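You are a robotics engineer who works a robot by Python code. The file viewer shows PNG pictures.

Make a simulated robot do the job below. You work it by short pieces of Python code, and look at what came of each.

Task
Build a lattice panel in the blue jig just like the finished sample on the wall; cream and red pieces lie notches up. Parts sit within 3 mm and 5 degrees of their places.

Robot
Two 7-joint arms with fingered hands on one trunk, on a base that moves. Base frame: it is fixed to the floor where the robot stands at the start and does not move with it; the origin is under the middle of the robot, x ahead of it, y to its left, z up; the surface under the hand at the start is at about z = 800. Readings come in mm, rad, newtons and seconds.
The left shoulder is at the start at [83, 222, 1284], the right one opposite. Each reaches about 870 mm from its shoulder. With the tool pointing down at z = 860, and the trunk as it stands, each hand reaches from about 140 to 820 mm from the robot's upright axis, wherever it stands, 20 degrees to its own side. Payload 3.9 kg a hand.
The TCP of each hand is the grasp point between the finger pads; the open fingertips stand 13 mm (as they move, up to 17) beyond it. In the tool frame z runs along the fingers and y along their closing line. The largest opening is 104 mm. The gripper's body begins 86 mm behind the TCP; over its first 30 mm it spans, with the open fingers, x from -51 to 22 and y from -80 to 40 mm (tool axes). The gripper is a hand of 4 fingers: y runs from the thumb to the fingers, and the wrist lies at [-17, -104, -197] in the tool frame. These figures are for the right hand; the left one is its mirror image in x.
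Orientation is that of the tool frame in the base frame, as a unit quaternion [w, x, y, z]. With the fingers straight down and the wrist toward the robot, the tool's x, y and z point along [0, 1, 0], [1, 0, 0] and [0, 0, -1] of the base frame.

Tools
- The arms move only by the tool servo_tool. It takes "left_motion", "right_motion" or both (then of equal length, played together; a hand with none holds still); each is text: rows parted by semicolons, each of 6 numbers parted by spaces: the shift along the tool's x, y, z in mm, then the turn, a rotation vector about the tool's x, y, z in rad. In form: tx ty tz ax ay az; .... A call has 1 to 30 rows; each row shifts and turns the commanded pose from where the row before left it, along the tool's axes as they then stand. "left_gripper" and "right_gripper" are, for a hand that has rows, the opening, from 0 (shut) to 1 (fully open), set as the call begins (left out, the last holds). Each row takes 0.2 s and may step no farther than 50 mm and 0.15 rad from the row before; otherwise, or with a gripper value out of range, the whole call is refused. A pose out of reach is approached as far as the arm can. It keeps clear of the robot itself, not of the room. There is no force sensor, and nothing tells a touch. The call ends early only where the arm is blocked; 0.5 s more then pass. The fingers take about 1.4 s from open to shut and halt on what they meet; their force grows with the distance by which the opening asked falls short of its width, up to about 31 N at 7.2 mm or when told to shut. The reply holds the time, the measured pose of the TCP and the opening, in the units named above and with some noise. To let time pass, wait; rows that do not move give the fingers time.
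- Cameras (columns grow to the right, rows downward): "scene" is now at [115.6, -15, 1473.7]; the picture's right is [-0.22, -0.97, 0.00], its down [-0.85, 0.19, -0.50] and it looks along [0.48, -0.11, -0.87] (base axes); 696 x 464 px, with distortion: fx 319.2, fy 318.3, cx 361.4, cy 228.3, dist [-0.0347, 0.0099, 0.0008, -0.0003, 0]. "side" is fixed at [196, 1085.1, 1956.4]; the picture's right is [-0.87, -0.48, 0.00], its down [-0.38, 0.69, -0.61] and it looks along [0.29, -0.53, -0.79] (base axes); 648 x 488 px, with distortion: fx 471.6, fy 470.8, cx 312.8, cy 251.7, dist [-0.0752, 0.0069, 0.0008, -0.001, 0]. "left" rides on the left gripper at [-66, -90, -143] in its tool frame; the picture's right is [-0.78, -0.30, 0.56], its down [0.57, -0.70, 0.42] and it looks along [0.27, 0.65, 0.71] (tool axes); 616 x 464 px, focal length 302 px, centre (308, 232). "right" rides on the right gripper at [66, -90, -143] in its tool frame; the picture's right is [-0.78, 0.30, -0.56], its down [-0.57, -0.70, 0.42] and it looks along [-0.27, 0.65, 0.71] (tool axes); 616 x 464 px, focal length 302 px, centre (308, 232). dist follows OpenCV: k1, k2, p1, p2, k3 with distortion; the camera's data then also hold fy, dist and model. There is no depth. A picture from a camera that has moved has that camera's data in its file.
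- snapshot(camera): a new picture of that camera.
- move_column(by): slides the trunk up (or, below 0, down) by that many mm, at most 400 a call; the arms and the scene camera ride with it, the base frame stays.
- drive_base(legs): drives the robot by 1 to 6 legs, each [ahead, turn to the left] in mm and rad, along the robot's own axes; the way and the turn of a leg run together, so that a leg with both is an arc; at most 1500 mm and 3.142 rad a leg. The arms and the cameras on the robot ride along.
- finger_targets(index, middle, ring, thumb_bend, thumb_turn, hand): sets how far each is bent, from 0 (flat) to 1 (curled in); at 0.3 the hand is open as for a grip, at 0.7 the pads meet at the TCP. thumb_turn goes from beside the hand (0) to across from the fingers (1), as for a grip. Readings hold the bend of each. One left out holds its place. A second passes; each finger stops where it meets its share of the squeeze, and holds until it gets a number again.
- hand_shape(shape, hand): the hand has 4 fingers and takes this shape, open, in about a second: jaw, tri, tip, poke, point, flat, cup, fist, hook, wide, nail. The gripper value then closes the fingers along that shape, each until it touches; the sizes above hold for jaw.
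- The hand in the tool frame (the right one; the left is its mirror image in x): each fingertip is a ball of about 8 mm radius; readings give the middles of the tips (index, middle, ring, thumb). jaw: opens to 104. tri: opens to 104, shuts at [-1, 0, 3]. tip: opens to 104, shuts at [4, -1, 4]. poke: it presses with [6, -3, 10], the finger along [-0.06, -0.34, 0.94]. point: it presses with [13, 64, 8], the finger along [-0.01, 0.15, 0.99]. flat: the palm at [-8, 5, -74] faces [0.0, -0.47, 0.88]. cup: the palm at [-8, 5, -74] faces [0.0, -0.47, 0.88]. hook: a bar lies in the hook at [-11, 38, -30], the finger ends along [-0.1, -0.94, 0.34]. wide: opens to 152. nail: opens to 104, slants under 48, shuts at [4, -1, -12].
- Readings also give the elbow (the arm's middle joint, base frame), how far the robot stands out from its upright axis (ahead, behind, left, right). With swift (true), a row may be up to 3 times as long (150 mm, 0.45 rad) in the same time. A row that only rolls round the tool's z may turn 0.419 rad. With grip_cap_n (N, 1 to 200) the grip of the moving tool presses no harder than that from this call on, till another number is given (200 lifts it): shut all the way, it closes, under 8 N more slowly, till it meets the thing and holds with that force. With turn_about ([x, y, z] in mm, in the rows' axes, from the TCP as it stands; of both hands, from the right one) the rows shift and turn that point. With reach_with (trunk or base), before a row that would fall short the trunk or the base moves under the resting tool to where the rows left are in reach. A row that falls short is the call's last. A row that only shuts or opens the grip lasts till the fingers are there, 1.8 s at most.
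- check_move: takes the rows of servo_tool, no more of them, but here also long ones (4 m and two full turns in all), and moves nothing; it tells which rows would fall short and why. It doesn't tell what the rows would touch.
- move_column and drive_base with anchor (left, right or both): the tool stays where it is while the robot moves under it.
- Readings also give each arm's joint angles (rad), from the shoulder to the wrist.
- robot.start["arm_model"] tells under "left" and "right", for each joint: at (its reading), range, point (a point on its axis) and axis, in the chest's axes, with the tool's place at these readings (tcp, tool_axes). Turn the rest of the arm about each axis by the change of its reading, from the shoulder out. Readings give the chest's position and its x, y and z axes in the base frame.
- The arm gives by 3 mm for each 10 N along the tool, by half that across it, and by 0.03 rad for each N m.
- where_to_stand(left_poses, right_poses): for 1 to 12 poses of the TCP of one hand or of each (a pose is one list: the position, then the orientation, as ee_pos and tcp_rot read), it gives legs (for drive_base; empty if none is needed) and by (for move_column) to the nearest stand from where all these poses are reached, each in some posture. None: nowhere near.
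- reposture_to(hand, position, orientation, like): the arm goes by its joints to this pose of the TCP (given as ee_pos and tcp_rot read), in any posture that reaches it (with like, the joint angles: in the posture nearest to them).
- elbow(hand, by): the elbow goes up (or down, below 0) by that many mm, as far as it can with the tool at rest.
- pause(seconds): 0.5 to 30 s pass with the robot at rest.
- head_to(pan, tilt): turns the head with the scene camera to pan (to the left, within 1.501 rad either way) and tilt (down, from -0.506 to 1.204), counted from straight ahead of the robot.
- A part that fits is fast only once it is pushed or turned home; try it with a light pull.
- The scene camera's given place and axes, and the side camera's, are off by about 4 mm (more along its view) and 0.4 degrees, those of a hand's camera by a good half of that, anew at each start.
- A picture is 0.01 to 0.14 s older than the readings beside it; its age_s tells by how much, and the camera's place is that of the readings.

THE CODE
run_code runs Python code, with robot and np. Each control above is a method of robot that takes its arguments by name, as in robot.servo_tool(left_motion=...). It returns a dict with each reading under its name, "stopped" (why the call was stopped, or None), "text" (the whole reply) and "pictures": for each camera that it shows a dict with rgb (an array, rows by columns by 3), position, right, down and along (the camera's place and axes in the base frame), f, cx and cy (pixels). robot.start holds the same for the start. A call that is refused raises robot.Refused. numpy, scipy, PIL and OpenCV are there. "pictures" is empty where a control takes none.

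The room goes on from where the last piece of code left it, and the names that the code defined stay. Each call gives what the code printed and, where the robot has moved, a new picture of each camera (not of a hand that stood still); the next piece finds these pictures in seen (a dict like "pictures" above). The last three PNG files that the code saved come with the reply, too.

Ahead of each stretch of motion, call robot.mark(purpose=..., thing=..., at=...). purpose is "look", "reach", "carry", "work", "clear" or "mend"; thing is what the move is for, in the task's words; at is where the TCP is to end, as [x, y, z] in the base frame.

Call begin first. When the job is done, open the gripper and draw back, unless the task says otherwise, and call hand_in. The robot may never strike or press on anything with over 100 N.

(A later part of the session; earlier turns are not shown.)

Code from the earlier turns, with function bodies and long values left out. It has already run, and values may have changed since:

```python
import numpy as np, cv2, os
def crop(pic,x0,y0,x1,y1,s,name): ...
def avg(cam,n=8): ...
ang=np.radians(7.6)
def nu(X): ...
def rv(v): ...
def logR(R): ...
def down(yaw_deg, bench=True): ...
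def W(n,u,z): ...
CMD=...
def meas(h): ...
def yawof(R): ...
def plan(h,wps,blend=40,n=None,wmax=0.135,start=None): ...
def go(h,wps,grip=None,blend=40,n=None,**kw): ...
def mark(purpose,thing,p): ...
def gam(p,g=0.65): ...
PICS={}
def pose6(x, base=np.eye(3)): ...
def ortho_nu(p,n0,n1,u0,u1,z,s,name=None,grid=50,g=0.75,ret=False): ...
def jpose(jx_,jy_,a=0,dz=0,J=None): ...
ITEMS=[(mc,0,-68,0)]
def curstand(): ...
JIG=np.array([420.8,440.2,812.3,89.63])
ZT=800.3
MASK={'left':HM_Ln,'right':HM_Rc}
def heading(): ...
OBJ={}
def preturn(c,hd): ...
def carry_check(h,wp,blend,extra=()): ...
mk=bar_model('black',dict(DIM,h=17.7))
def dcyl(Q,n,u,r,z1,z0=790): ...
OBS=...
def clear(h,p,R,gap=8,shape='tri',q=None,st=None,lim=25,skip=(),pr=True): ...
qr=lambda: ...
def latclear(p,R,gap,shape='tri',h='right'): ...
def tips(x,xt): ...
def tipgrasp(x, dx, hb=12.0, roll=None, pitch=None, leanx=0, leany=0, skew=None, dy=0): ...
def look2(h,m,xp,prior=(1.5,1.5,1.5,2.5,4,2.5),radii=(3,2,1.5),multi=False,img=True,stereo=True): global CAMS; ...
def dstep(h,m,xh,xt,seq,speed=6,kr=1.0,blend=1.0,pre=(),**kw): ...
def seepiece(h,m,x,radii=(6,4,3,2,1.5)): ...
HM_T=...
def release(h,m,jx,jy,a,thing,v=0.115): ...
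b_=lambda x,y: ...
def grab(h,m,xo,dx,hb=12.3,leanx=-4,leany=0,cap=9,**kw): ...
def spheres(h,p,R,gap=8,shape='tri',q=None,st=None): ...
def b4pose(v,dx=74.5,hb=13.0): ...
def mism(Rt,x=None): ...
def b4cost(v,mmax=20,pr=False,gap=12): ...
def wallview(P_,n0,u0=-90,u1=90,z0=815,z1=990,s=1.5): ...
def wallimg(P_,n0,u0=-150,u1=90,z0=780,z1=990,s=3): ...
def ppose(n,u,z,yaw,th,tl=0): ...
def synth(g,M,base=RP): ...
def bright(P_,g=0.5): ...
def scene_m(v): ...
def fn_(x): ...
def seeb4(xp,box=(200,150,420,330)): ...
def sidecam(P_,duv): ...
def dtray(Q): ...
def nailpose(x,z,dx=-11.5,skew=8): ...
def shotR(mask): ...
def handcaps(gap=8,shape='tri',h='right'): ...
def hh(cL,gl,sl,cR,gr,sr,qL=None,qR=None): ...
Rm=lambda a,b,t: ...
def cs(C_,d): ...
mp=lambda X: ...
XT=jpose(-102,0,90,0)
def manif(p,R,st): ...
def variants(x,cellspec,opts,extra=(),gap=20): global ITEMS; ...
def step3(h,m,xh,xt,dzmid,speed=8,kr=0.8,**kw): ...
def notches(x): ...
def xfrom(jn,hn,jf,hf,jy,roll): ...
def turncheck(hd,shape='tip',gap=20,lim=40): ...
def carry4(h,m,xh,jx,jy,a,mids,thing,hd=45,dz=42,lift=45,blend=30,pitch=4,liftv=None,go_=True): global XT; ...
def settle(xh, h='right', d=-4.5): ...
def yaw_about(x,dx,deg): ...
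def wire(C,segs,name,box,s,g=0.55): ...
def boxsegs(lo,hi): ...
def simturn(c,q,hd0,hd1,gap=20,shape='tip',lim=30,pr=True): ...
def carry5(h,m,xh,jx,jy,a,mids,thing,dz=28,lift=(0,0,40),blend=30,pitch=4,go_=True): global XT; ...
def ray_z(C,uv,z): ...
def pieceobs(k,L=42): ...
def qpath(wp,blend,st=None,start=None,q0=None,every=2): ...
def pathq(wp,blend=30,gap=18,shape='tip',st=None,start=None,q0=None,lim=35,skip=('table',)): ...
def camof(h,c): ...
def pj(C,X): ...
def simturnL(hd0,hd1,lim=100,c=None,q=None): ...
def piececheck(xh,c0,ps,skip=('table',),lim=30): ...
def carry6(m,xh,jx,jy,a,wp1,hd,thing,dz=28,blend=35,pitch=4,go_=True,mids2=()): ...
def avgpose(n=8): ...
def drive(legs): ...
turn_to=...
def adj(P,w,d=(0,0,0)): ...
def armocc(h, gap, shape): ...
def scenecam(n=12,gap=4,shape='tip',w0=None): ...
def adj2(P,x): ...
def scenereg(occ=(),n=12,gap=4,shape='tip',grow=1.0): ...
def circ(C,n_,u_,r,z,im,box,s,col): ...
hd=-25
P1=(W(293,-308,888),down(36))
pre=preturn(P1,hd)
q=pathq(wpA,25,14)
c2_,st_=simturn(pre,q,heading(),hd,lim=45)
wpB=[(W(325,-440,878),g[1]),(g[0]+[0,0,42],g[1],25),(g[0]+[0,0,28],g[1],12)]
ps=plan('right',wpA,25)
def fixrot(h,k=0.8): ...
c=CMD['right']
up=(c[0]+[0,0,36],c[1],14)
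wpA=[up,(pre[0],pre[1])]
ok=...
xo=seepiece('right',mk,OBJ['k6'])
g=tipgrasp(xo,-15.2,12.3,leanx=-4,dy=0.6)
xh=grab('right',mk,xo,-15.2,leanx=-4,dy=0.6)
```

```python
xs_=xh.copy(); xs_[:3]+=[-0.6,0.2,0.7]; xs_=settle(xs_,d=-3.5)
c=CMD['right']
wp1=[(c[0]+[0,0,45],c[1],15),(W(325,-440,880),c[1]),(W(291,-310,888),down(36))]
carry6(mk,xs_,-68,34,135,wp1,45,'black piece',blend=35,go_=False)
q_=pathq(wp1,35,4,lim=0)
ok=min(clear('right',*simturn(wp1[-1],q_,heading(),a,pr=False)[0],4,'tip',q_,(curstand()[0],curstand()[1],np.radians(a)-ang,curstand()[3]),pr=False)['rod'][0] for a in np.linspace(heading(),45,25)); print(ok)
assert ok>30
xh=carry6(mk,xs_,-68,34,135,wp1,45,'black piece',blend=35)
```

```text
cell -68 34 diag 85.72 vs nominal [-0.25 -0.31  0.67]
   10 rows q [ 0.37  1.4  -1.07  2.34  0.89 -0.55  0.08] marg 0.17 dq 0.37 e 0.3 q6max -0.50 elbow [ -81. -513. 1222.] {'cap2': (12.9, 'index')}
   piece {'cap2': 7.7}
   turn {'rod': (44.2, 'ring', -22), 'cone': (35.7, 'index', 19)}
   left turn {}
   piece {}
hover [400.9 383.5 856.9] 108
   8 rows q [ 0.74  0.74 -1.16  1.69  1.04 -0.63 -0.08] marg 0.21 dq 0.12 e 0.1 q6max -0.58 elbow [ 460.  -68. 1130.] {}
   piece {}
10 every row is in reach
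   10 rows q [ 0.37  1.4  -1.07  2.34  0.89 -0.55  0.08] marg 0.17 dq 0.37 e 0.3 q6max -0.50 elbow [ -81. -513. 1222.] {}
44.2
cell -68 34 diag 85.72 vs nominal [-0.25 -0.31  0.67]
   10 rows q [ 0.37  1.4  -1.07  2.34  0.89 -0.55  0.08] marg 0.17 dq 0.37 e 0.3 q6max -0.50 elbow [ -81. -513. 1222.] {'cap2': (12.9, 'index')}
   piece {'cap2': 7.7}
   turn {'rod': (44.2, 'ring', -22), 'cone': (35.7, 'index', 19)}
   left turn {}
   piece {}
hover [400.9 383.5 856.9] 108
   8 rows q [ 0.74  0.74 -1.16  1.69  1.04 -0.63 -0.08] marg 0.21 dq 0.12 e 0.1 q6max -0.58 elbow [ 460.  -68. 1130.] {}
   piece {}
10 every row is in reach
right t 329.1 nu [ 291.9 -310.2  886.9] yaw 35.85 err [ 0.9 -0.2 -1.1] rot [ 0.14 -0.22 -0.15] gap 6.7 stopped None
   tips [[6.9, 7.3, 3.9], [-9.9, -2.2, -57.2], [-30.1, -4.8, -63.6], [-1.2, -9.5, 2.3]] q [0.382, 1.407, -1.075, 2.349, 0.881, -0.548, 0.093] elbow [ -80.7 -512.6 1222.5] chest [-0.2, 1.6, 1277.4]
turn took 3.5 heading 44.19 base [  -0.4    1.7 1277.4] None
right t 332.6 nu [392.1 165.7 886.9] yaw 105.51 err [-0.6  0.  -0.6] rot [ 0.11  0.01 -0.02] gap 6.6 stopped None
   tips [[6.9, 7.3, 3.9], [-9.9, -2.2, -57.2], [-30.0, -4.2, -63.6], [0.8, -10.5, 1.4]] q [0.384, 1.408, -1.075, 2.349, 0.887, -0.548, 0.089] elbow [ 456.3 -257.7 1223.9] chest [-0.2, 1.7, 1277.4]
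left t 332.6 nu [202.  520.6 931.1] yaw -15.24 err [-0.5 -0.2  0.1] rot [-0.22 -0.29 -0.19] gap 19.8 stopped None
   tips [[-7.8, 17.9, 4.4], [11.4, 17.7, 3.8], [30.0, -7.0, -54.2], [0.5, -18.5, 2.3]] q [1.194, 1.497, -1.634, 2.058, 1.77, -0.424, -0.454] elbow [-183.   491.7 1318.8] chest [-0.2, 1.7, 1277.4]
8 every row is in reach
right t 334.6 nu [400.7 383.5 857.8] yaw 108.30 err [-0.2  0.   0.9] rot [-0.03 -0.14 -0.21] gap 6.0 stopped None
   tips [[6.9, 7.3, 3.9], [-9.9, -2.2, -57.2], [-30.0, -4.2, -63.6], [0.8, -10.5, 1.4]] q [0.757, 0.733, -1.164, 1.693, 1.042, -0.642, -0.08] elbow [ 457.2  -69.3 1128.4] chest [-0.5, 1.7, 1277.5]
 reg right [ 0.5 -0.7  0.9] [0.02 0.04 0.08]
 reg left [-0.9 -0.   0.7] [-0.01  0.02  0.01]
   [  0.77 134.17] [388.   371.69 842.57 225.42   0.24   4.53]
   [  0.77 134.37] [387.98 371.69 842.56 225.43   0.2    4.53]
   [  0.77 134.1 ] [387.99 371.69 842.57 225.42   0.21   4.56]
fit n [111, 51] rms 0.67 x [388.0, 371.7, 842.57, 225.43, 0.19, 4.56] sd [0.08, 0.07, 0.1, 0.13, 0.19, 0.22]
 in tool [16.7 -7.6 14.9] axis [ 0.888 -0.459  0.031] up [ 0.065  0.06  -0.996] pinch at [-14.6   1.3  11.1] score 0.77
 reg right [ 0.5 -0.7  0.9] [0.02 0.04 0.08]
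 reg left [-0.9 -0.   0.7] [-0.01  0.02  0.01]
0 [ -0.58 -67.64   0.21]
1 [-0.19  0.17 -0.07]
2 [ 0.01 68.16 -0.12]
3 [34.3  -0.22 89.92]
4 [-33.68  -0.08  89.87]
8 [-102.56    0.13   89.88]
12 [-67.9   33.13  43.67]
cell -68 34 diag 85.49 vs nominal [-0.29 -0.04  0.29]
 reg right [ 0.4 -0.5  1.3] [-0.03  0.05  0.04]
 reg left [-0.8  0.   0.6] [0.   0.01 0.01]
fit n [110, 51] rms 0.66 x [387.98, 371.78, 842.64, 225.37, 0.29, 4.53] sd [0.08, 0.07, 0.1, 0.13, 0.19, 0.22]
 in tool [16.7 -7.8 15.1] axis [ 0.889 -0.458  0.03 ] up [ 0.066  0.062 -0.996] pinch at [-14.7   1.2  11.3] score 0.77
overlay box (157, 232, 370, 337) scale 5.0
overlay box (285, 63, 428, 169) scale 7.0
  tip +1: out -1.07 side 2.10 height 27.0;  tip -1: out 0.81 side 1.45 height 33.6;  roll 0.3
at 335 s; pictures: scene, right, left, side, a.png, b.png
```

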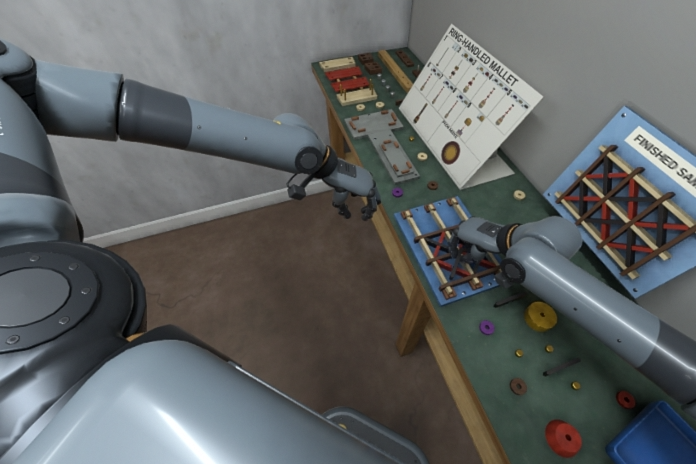

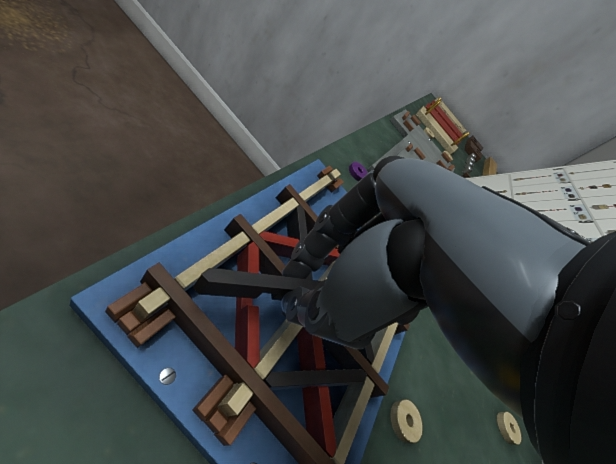

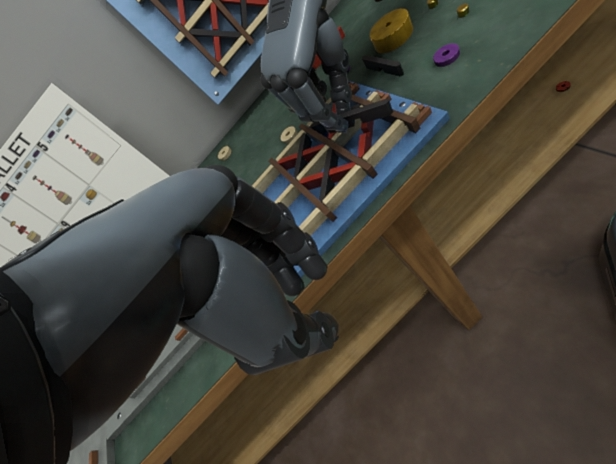

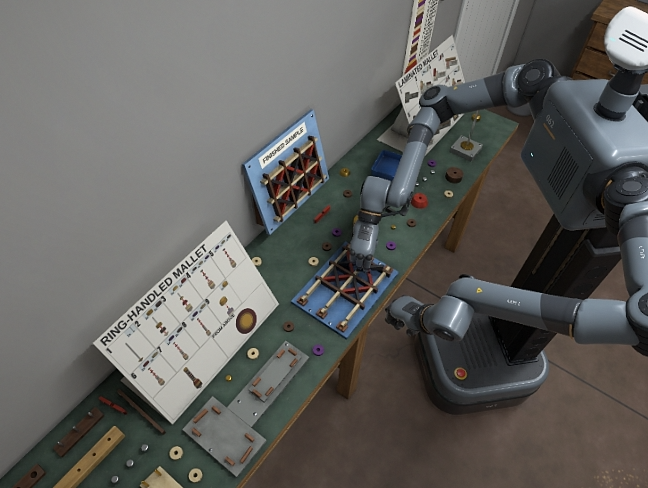

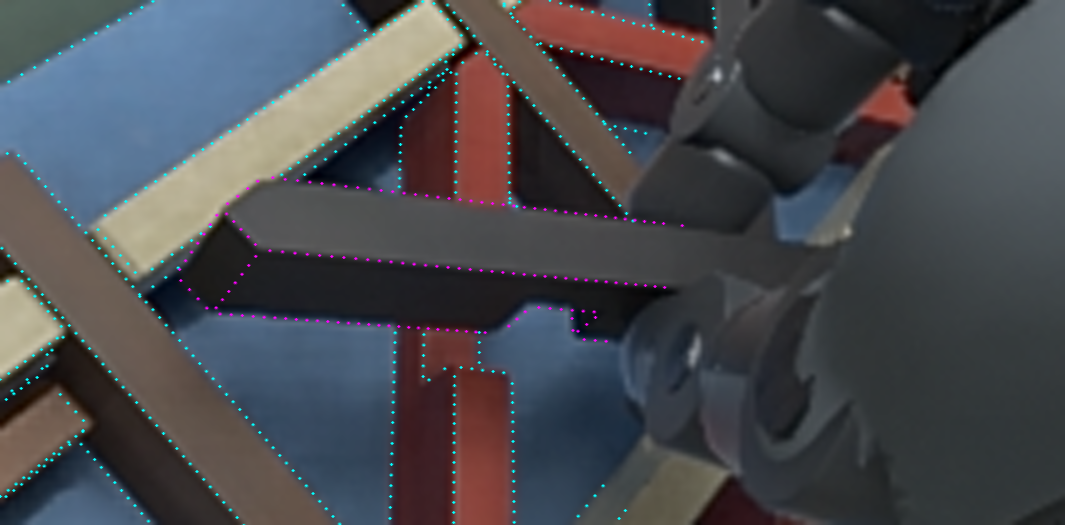

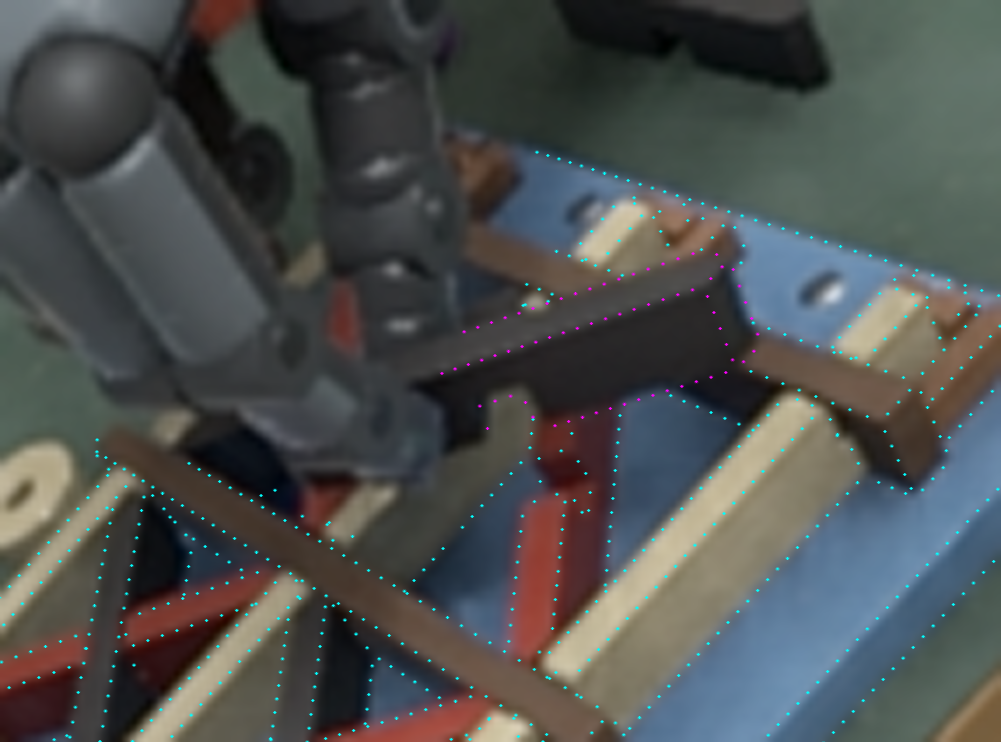

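```python
xh=dstep('right',mk,xh,XT,[(23.5,4,-1.1),(18.8,4,-1.1)],speed=5)
```

```text
right t 335.5 nu [400.5 385.8 846.9] yaw 107.71 err [0.5 1.  1.7] rot [ 0.35 -0.22 -0.33] gap 6.0 stopped None
   tips [[6.9, 7.3, 3.9], [-9.9, -2.2, -57.2], [-30.0, -4.2, -63.6], [0.8, -10.5, 1.4]] q [0.745, 0.71, -1.171, 1.658, 1.038, -0.62, -0.087] elbow [ 454.   -65.9 1127. ] chest [-0.5, 2.1, 1277.4]
 reg right [ 0.5 -0.6  0.6] [0.02 0.03 0.21]
 reg left [-0.8  0.2  0.5] [0.   0.01 0.01]
fit n [111, 48] rms 0.69 x [386.58, 374.05, 830.74, 225.1, -0.09, 4.24] sd [0.09, 0.08, 0.1, 0.14, 0.19, 0.24]
 in tool [16.9 -7.5 15.1] axis [ 0.887 -0.461  0.031] up [ 0.067  0.061 -0.996] pinch at [-14.8   1.6  11.3] score 0.77
overlay box (157, 232, 370, 337) scale 5.0
overlay box (290, 73, 431, 177) scale 7.0
  tip +1: out -1.66 side -0.69 height 15.4;  tip -1: out 1.43 side -0.96 height 21.5;  roll -0.1
at 335 s; pictures: scene, right, side, a.png, b.png
```

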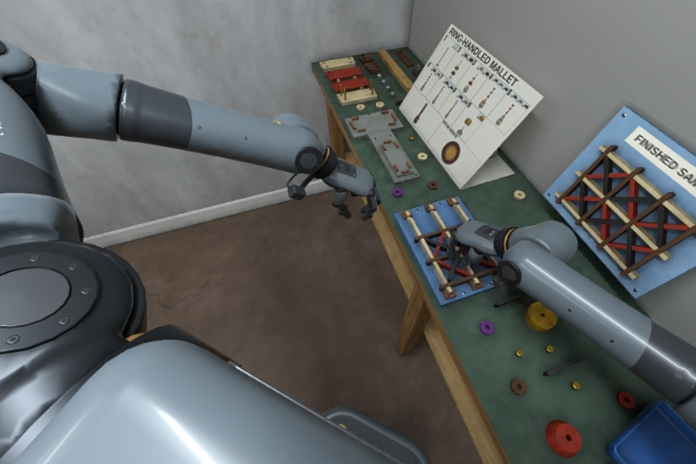

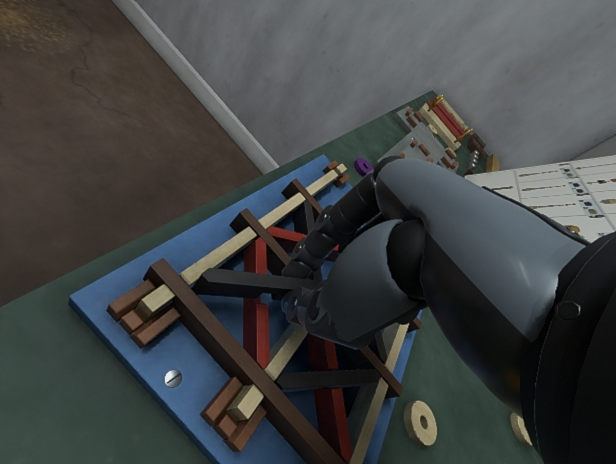

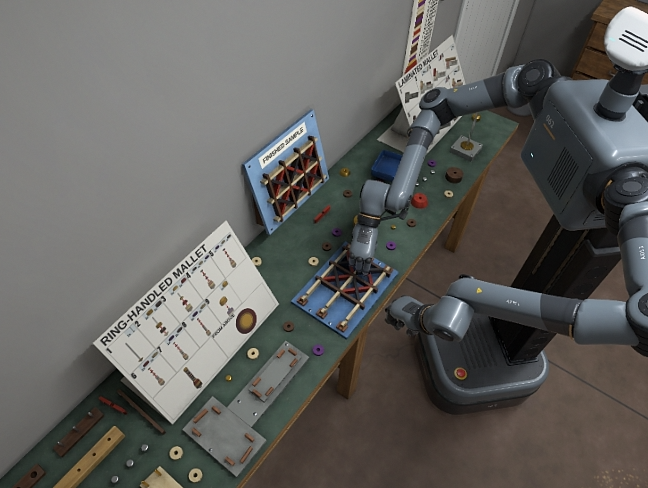

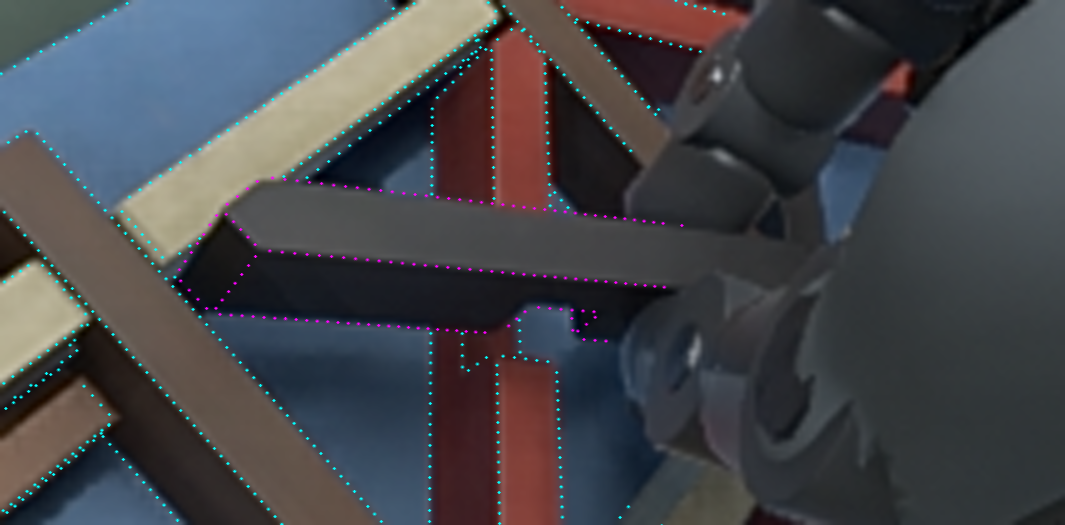

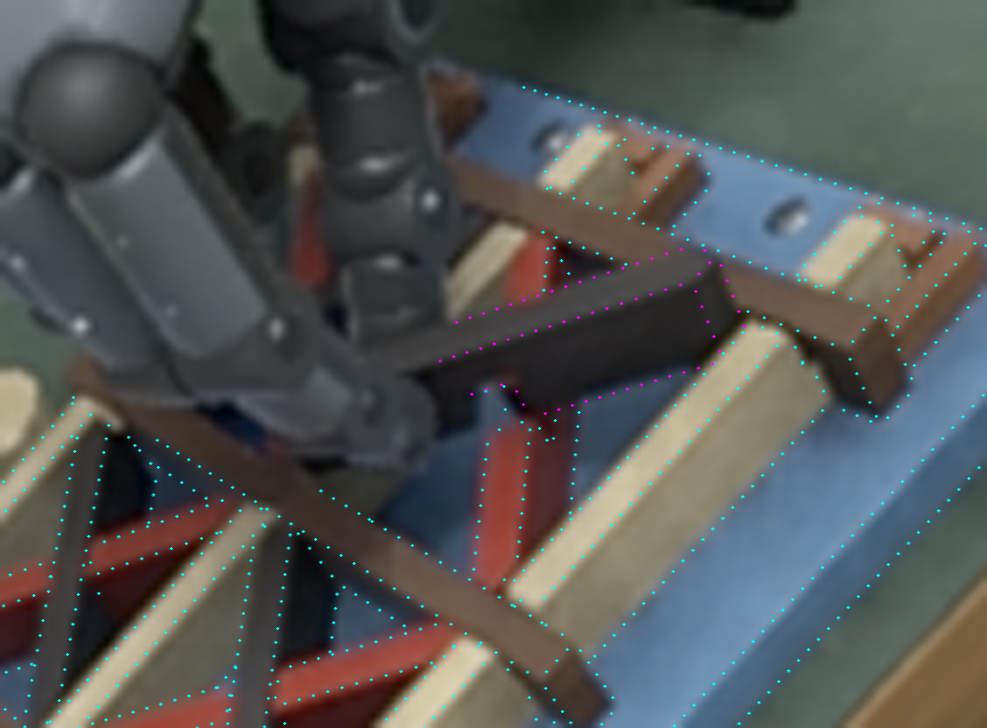

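```python
xh=dstep('right',mk,xh,XT,[(18.6,4,0.3),(15,0,0.2),(10.7,0,-0.3)],speed=3)
```

```text
right t 336.6 nu [399.2 384.6 837.5] yaw 107.48 err [-1.2  0.6  1.3] rot [ 0.15 -0.12 -0.08] gap 6.0 stopped None
   tips [[6.9, 7.3, 3.9], [-9.9, -2.2, -57.2], [-30.0, -4.2, -63.6], [0.8, -10.5, 1.4]] q [0.78, 0.686, -1.176, 1.593, 1.175, -0.658, -0.152] elbow [ 456.1  -55.  1125.5] chest [-0.6, 1.9, 1277.4]
 reg right [ 0.3 -0.6  1.3] [-0.02  0.11  0.04]
 reg left [-0.7  0.2  0.4] [0.   0.01 0.01]
fit n [99, 43] rms 0.65 x [385.61, 371.73, 823.62, 224.7, 0.27, -0.15] sd [0.1, 0.09, 0.1, 0.15, 0.21, 0.27]
 in tool [16.6 -7.8 15.1] axis [ 0.89  -0.456  0.032] up [ 0.069  0.064 -0.996] pinch at [-14.7   1.2  11.3] score 0.79
overlay box (157, 232, 370, 338) scale 5.0
overlay box (295, 74, 435, 180) scale 7.0
  tip +1: out 0.78 side -0.02 height 11.4;  tip -1: out -0.78 side 0.30 height 11.2;  roll 0.3
at 337 s; pictures: scene, right, side, a.png, b.png
```

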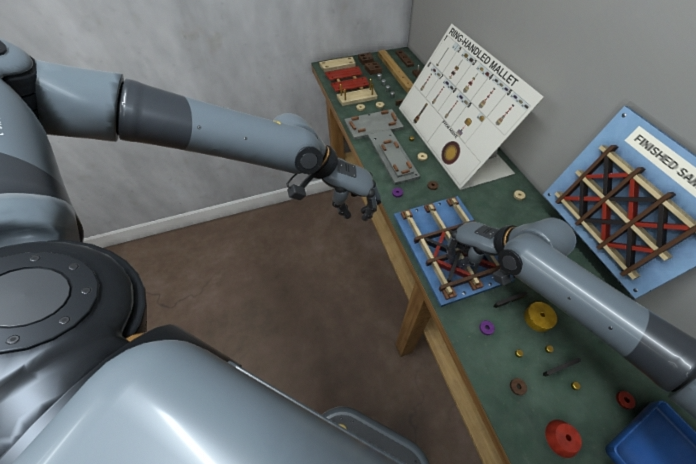

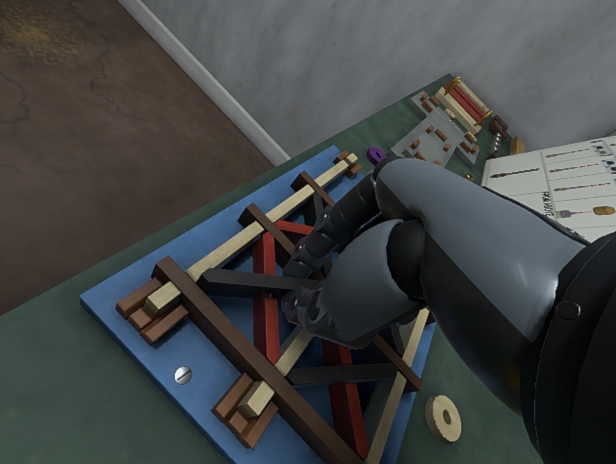

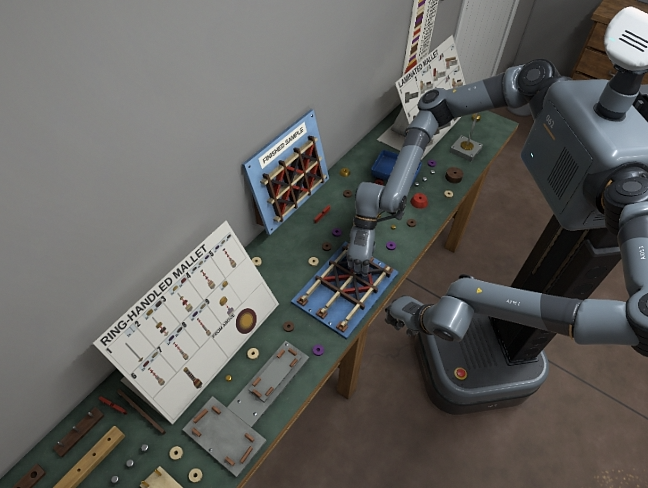

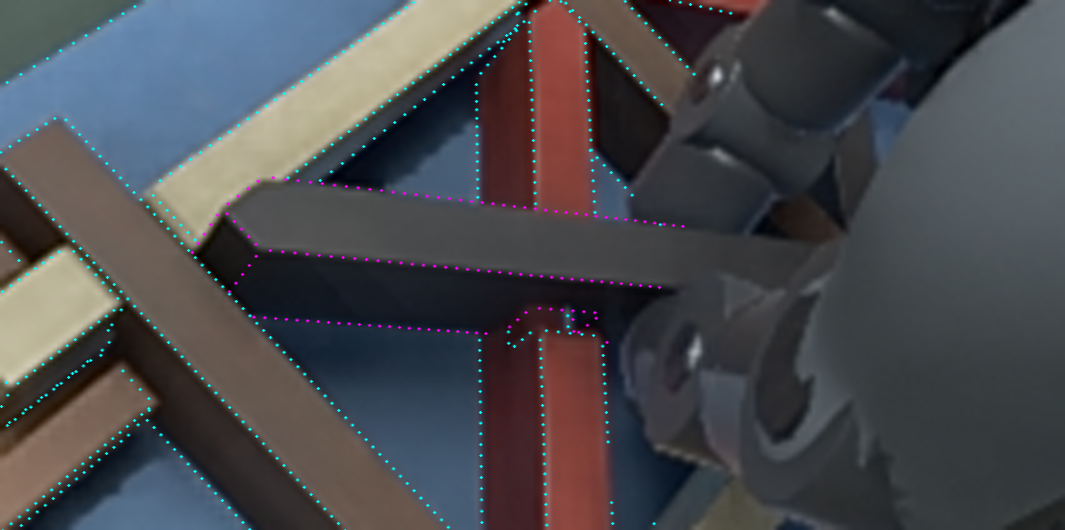

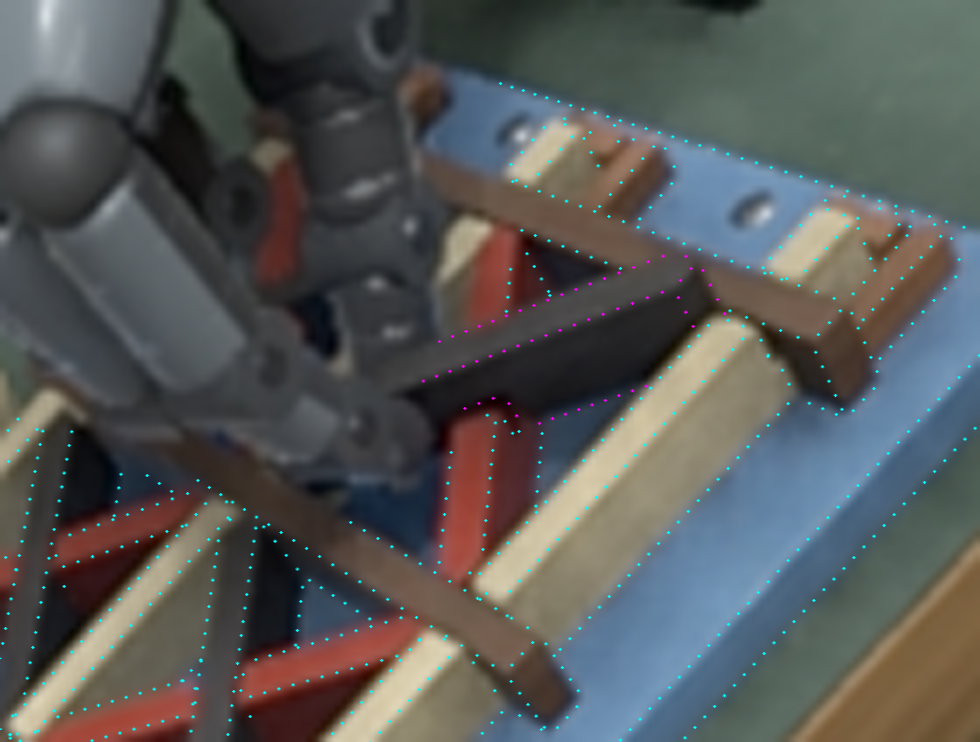

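```python
def relred(x,it):
    p,R=pose6(x); pr,Rr=pose6(jpose(*it[1:])); d=R.T@(pr-p); print('  red centre in black frame: along %.2f side %.2f; angle %.1f'%(d[0],d[1],(x[3]-jpose(*it[1:])[3])%180)); return d
relred(xh,ITEMS[12])
XT2=XT.copy(); XT2[:2]+=0.3*np.array([0.70,-0.71])
xh=dstep('right',mk,xh,XT2,[(10.3,0,-0.65)],speed=2); relred(xh,ITEMS[12])
```

```text
red centre in black frame: along -1.73 side 0.52; angle 91.4
right t 337.1 nu [402.  385.3 837.2] yaw 107.47 err [0.4 0.4 2. ] rot [-0.05 -0.03 -0.3 ] gap 6.0 stopped None
   tips [[6.9, 7.3, 3.9], [-9.9, -2.2, -57.2], [-30.0, -4.2, -63.6], [0.8, -10.5, 1.4]] q [0.782, 0.681, -1.176, 1.585, 1.178, -0.656, -0.159] elbow [ 454.   -54.7 1125.9] chest [-0.5, 2.1, 1277.4]
 reg right [ 0.3 -0.8  0.6] [0.01 0.01 0.07]
 reg left [-0.7  0.2  0.3] [0.   0.01 0.01]
fit n [93, 45] rms 0.67 x [387.06, 372.45, 822.28, 224.61, 0.63, -0.28] sd [0.11, 0.1, 0.1, 0.15, 0.29, 0.25]
 in tool [16.7 -8.  15. ] axis [ 0.89  -0.455  0.032] up [ 0.072  0.071 -0.995] pinch at [-14.8   1.1  11.2] score 0.72
overlay box (156, 232, 370, 338) scale 5.0
overlay box (294, 76, 434, 181) scale 7.0
  tip +1: out -0.76 side 0.12 height 10.2;  tip -1: out 0.75 side 0.57 height 9.8;  roll 0.6
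  red centre in black frame: along -0.22 side -0.04; angle 91.3
at 337 s; pictures: scene, side, a.png, b.png
```

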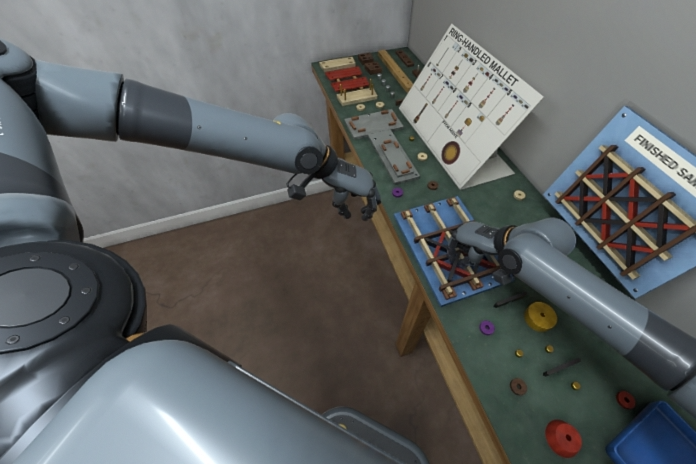

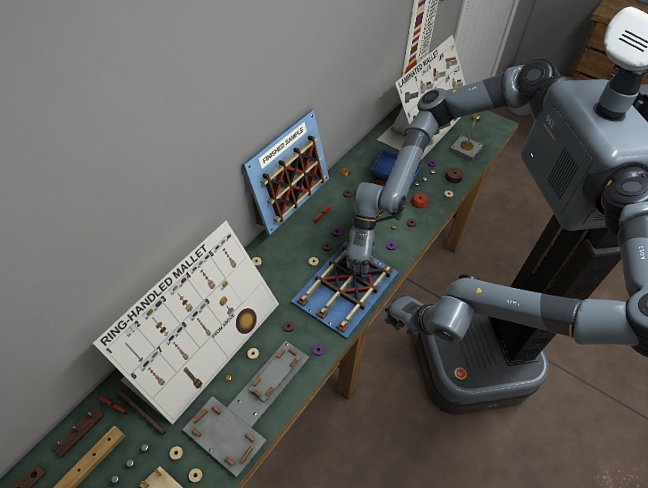

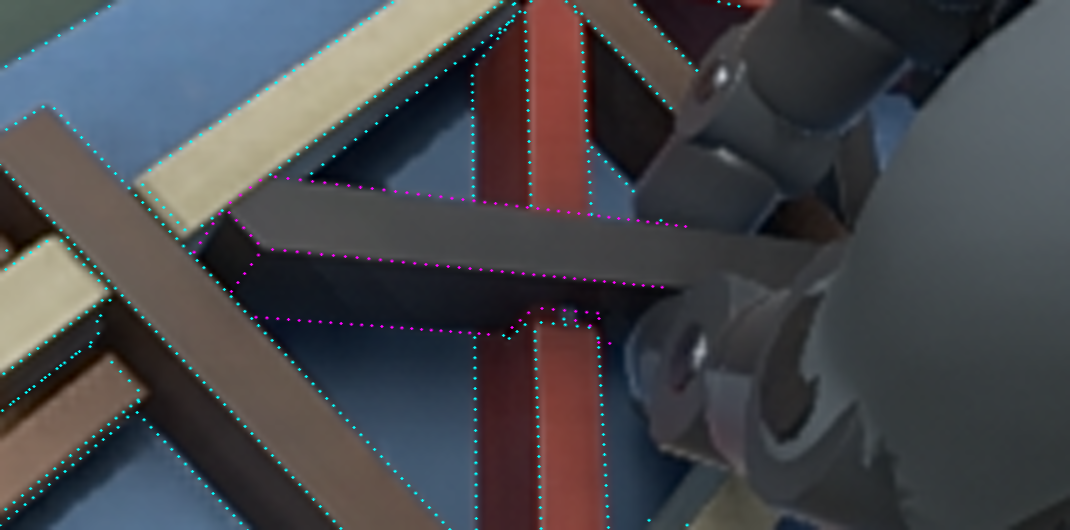

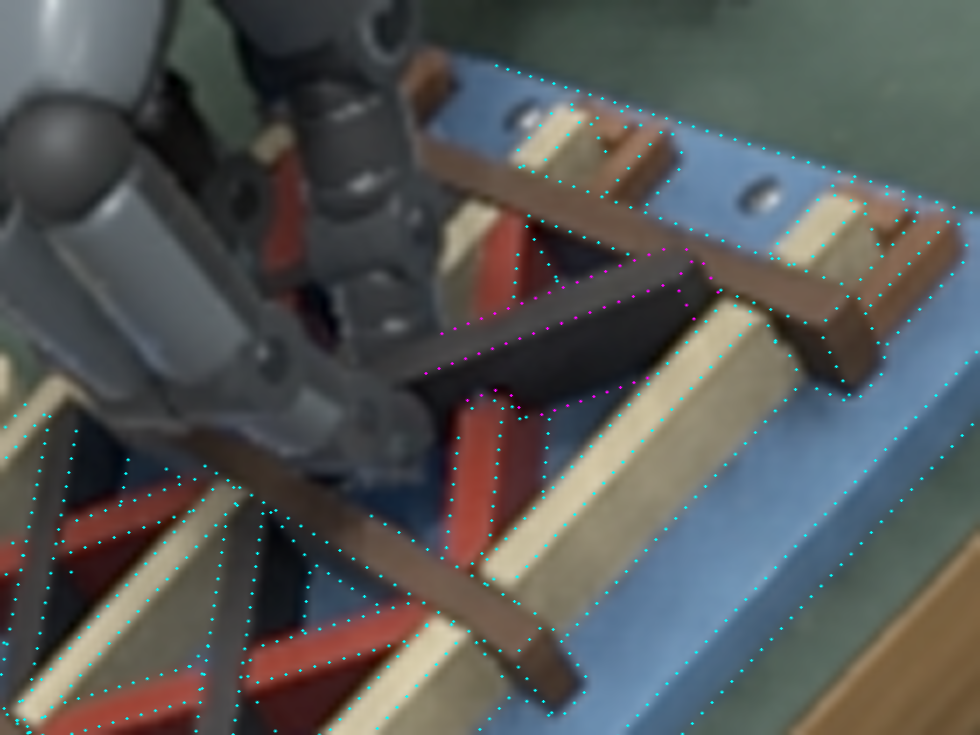

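```python
c=CMD['right']; go('right',[(c[0]-[0,0,3.6],c[1],2)])
xh=look2('right',mk,xh-[0,0,3.6,0,0,0]); tips(xh,XT); relred(xh,ITEMS[12])
assert xh[2]-JIG[2]<7.6 and abs(xh[5])<2
x=release('right',mk,-68,34,135,'black piece',v=0.105)
```

```text
right t 337.9 nu [401.4 385.5 832.1] yaw 107.48 err [-0.1  0.6  0.5] rot [-0.16 -0.16 -0.3 ] gap 6.0 stopped None
   tips [[6.9, 7.3, 3.9], [-9.9, -2.2, -57.2], [-30.0, -4.2, -63.6], [0.8, -10.5, 1.4]] q [0.777, 0.675, -1.18, 1.576, 1.178, -0.649, -0.164] elbow [ 450.8  -51.4 1123. ] chest [-0.5, 2.1, 1277.4]
 reg right [ 0.3 -0.6  0.6] [-0.04  0.06  0.02]
 reg left [-0.7  0.2  0.4] [-0.    0.01  0.01]
fit n [86, 37] rms 0.65 x [386.5, 371.82, 817.81, 224.57, 0.87, -0.34] sd [0.13, 0.12, 0.12, 0.17, 0.33, 0.31]
 in tool [17.1 -8.4 15.2] axis [ 0.891 -0.453  0.029] up [ 0.071  0.077 -0.995] pinch at [-15.4   0.9  11.5] score 0.76
overlay box (155, 232, 369, 338) scale 5.0
overlay box (297, 78, 436, 183) scale 7.0
  tip +1: out 0.09 side 0.44 height 5.8;  tip -1: out -0.09 side 0.95 height 5.3;  roll 0.9
  red centre in black frame: along -1.04 side -0.07; angle 91.3
right t 338.7 nu [401.5 385.5 832.3] yaw 107.59 err [-0.   0.6  0.7] rot [-0.05 -0.04 -0.18] gap 8.4 stopped None
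   tips [[7.8, 9.7, 2.9], [-9.9, -2.2, -57.2], [-30.0, -4.2, -63.6], [-0.5, -12.0, 2.3]] q [0.777, 0.675, -1.18, 1.576, 1.178, -0.649, -0.164] elbow [ 450.8  -51.4 1123. ] chest [-0.5, 2.1, 1277.4]
 reg right [ 0.3 -0.7  0.7] [-0.04  0.05  0.02]
 reg left [-0.7  0.1  0.3] [0.   0.01 0.01]
fit n [87, 35] rms 0.67 x [386.5, 372.66, 816.23, 223.78, -0.39, 2.88] sd [0.14, 0.14, 0.12, 0.17, 0.42, 0.33]
 in tool [16.8 -7.6 17. ] axis [ 0.892 -0.444  0.085] up [ 0.111  0.032 -0.993] pinch at [-15.5   1.2  12.4] score 0.76
overlay box (155, 233, 369, 338) scale 5.0
overlay box (297, 81, 436, 183) scale 7.0
  tip +1: out -0.56 side -0.73 height 1.8;  tip -1: out 0.44 side 0.93 height 6.0;  roll -0.4
at 339 s; pictures: scene, right, side, a.png, b.png
```

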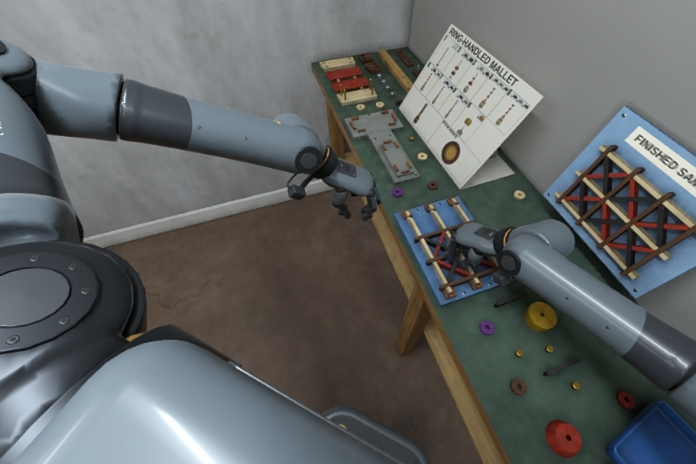

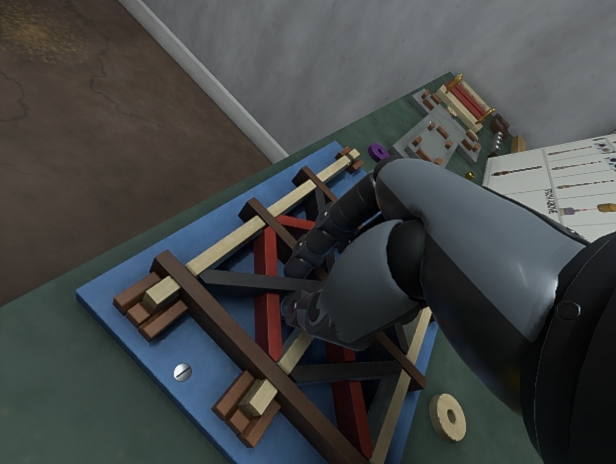

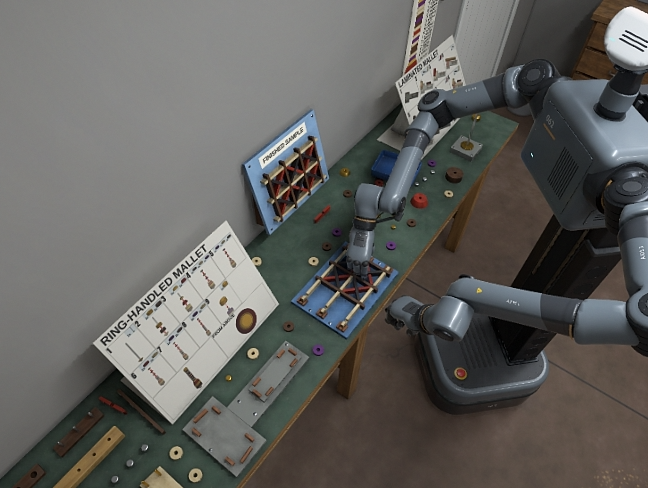

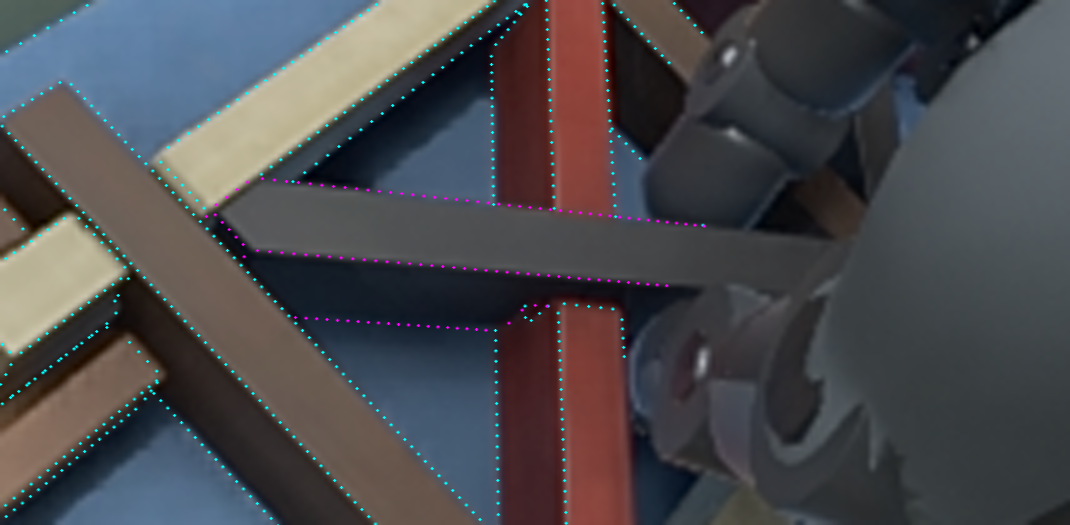

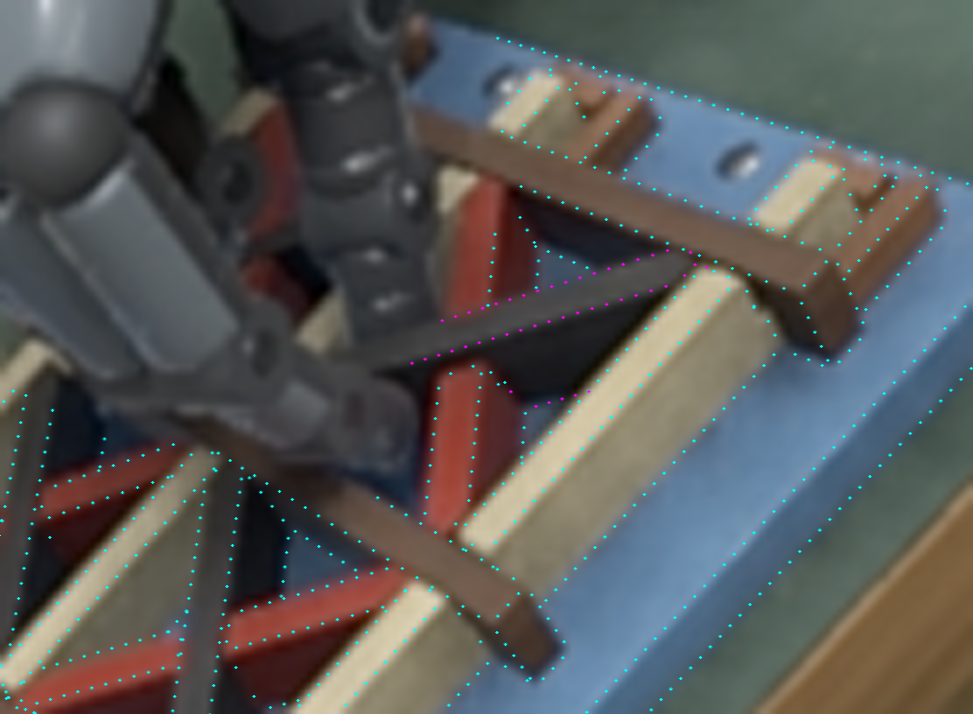

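```python
x=release('right',mk,-68,34,135,'black piece',v=0.135)
```

```text
right t 339.6 nu [401.6 385.3 832.4] yaw 107.60 err [0.  0.4 0.8] rot [-0.15 -0.16 -0.18] gap 15.8 stopped None
   tips [[8.4, 13.7, 4.5], [-10.9, -3.3, -50.0], [-30.0, -6.3, -57.8], [-0.2, -15.0, 2.2]] q [0.777, 0.675, -1.18, 1.576, 1.178, -0.649, -0.164] elbow [ 450.8  -51.4 1123. ] chest [-0.5, 1.9, 1277.4]
 reg right [ 0.2 -1.1  0.4] [0.03 0.01 0.  ]
 reg left [-0.9 -0.2  0.8] [0.   0.02 0.02]
fit n [98, 32] rms 0.66 x [385.95, 372.1, 812.64, 223.45, -0.03, 0.46] sd [0.17, 0.14, 0.13, 0.2, 0.26, 0.39]
 in tool [17.1 -7.8 20.4] axis [ 0.899 -0.437  0.044] up [ 0.076  0.057 -0.995] pinch at [-15.5   1.4  16.4] score 0.82
overlay box (153, 234, 364, 340) scale 5.0
overlay box (299, 83, 437, 185) scale 7.0
  tip +1: out 0.27 side -0.96 height 0.0;  tip -1: out -0.30 side 1.18 height 0.7;  roll -0.0
at 340 s; pictures: scene, right, side, a.png, b.png
```

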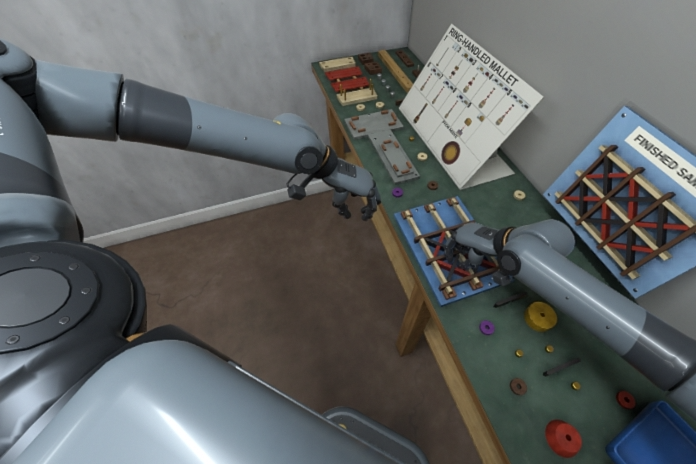

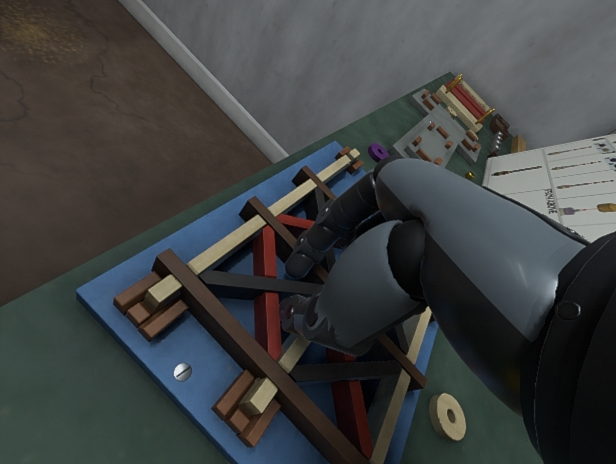

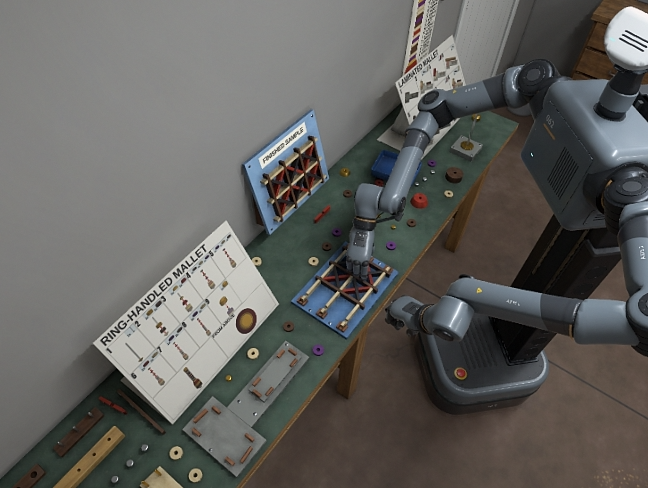

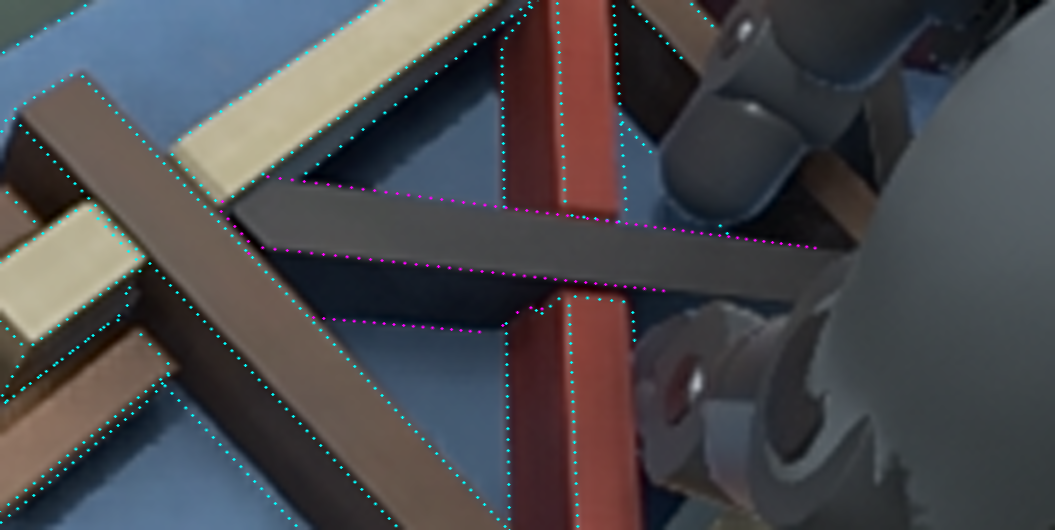

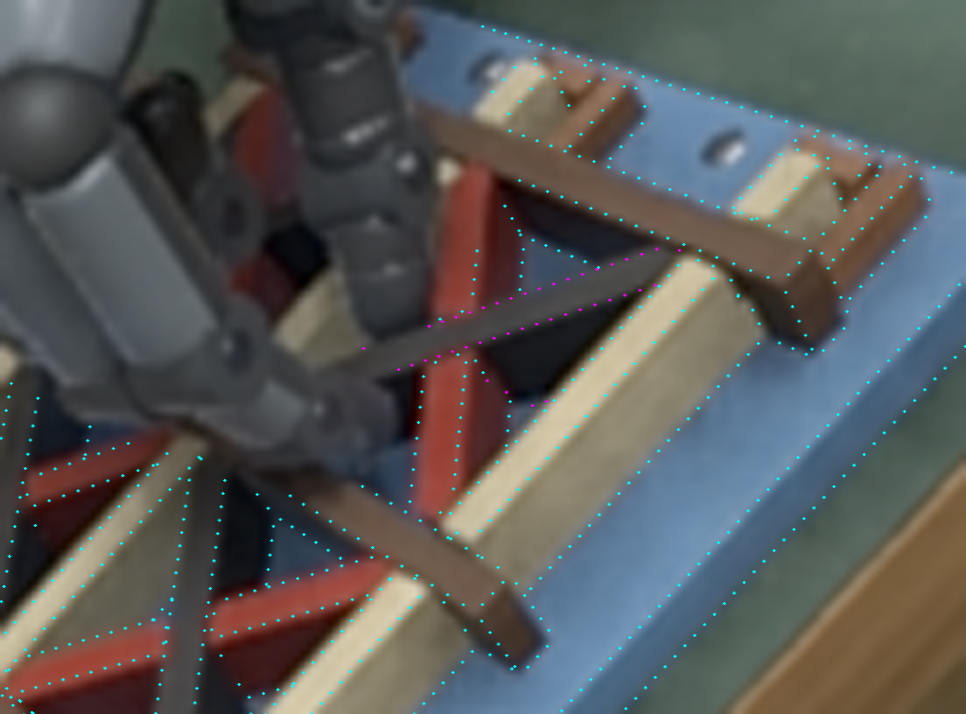

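```python
ITEMS.append((mk,-68.2,34.2,134.0))
Sd=avg('side',16); Sc=avg('scene',16); PICS['side340']=Sd; PICS['scene340']=Sc
print(nu(Sd['position']),nu(Sc['position']))
crop(gam(Sd,0.7),20,300,260,488,6,'a.png')
crop(gam(Sc,0.7),300,15,480,130,8,'b.png')
ortho_nu(Sd,450,770,950,1300,ZT+9,3.5,'c.png')
```

```text
[  50.8 1101.5 1956.4] [  60.8  104.4 1478.9]
at 340 s; pictures: a.png, b.png, c.png
```

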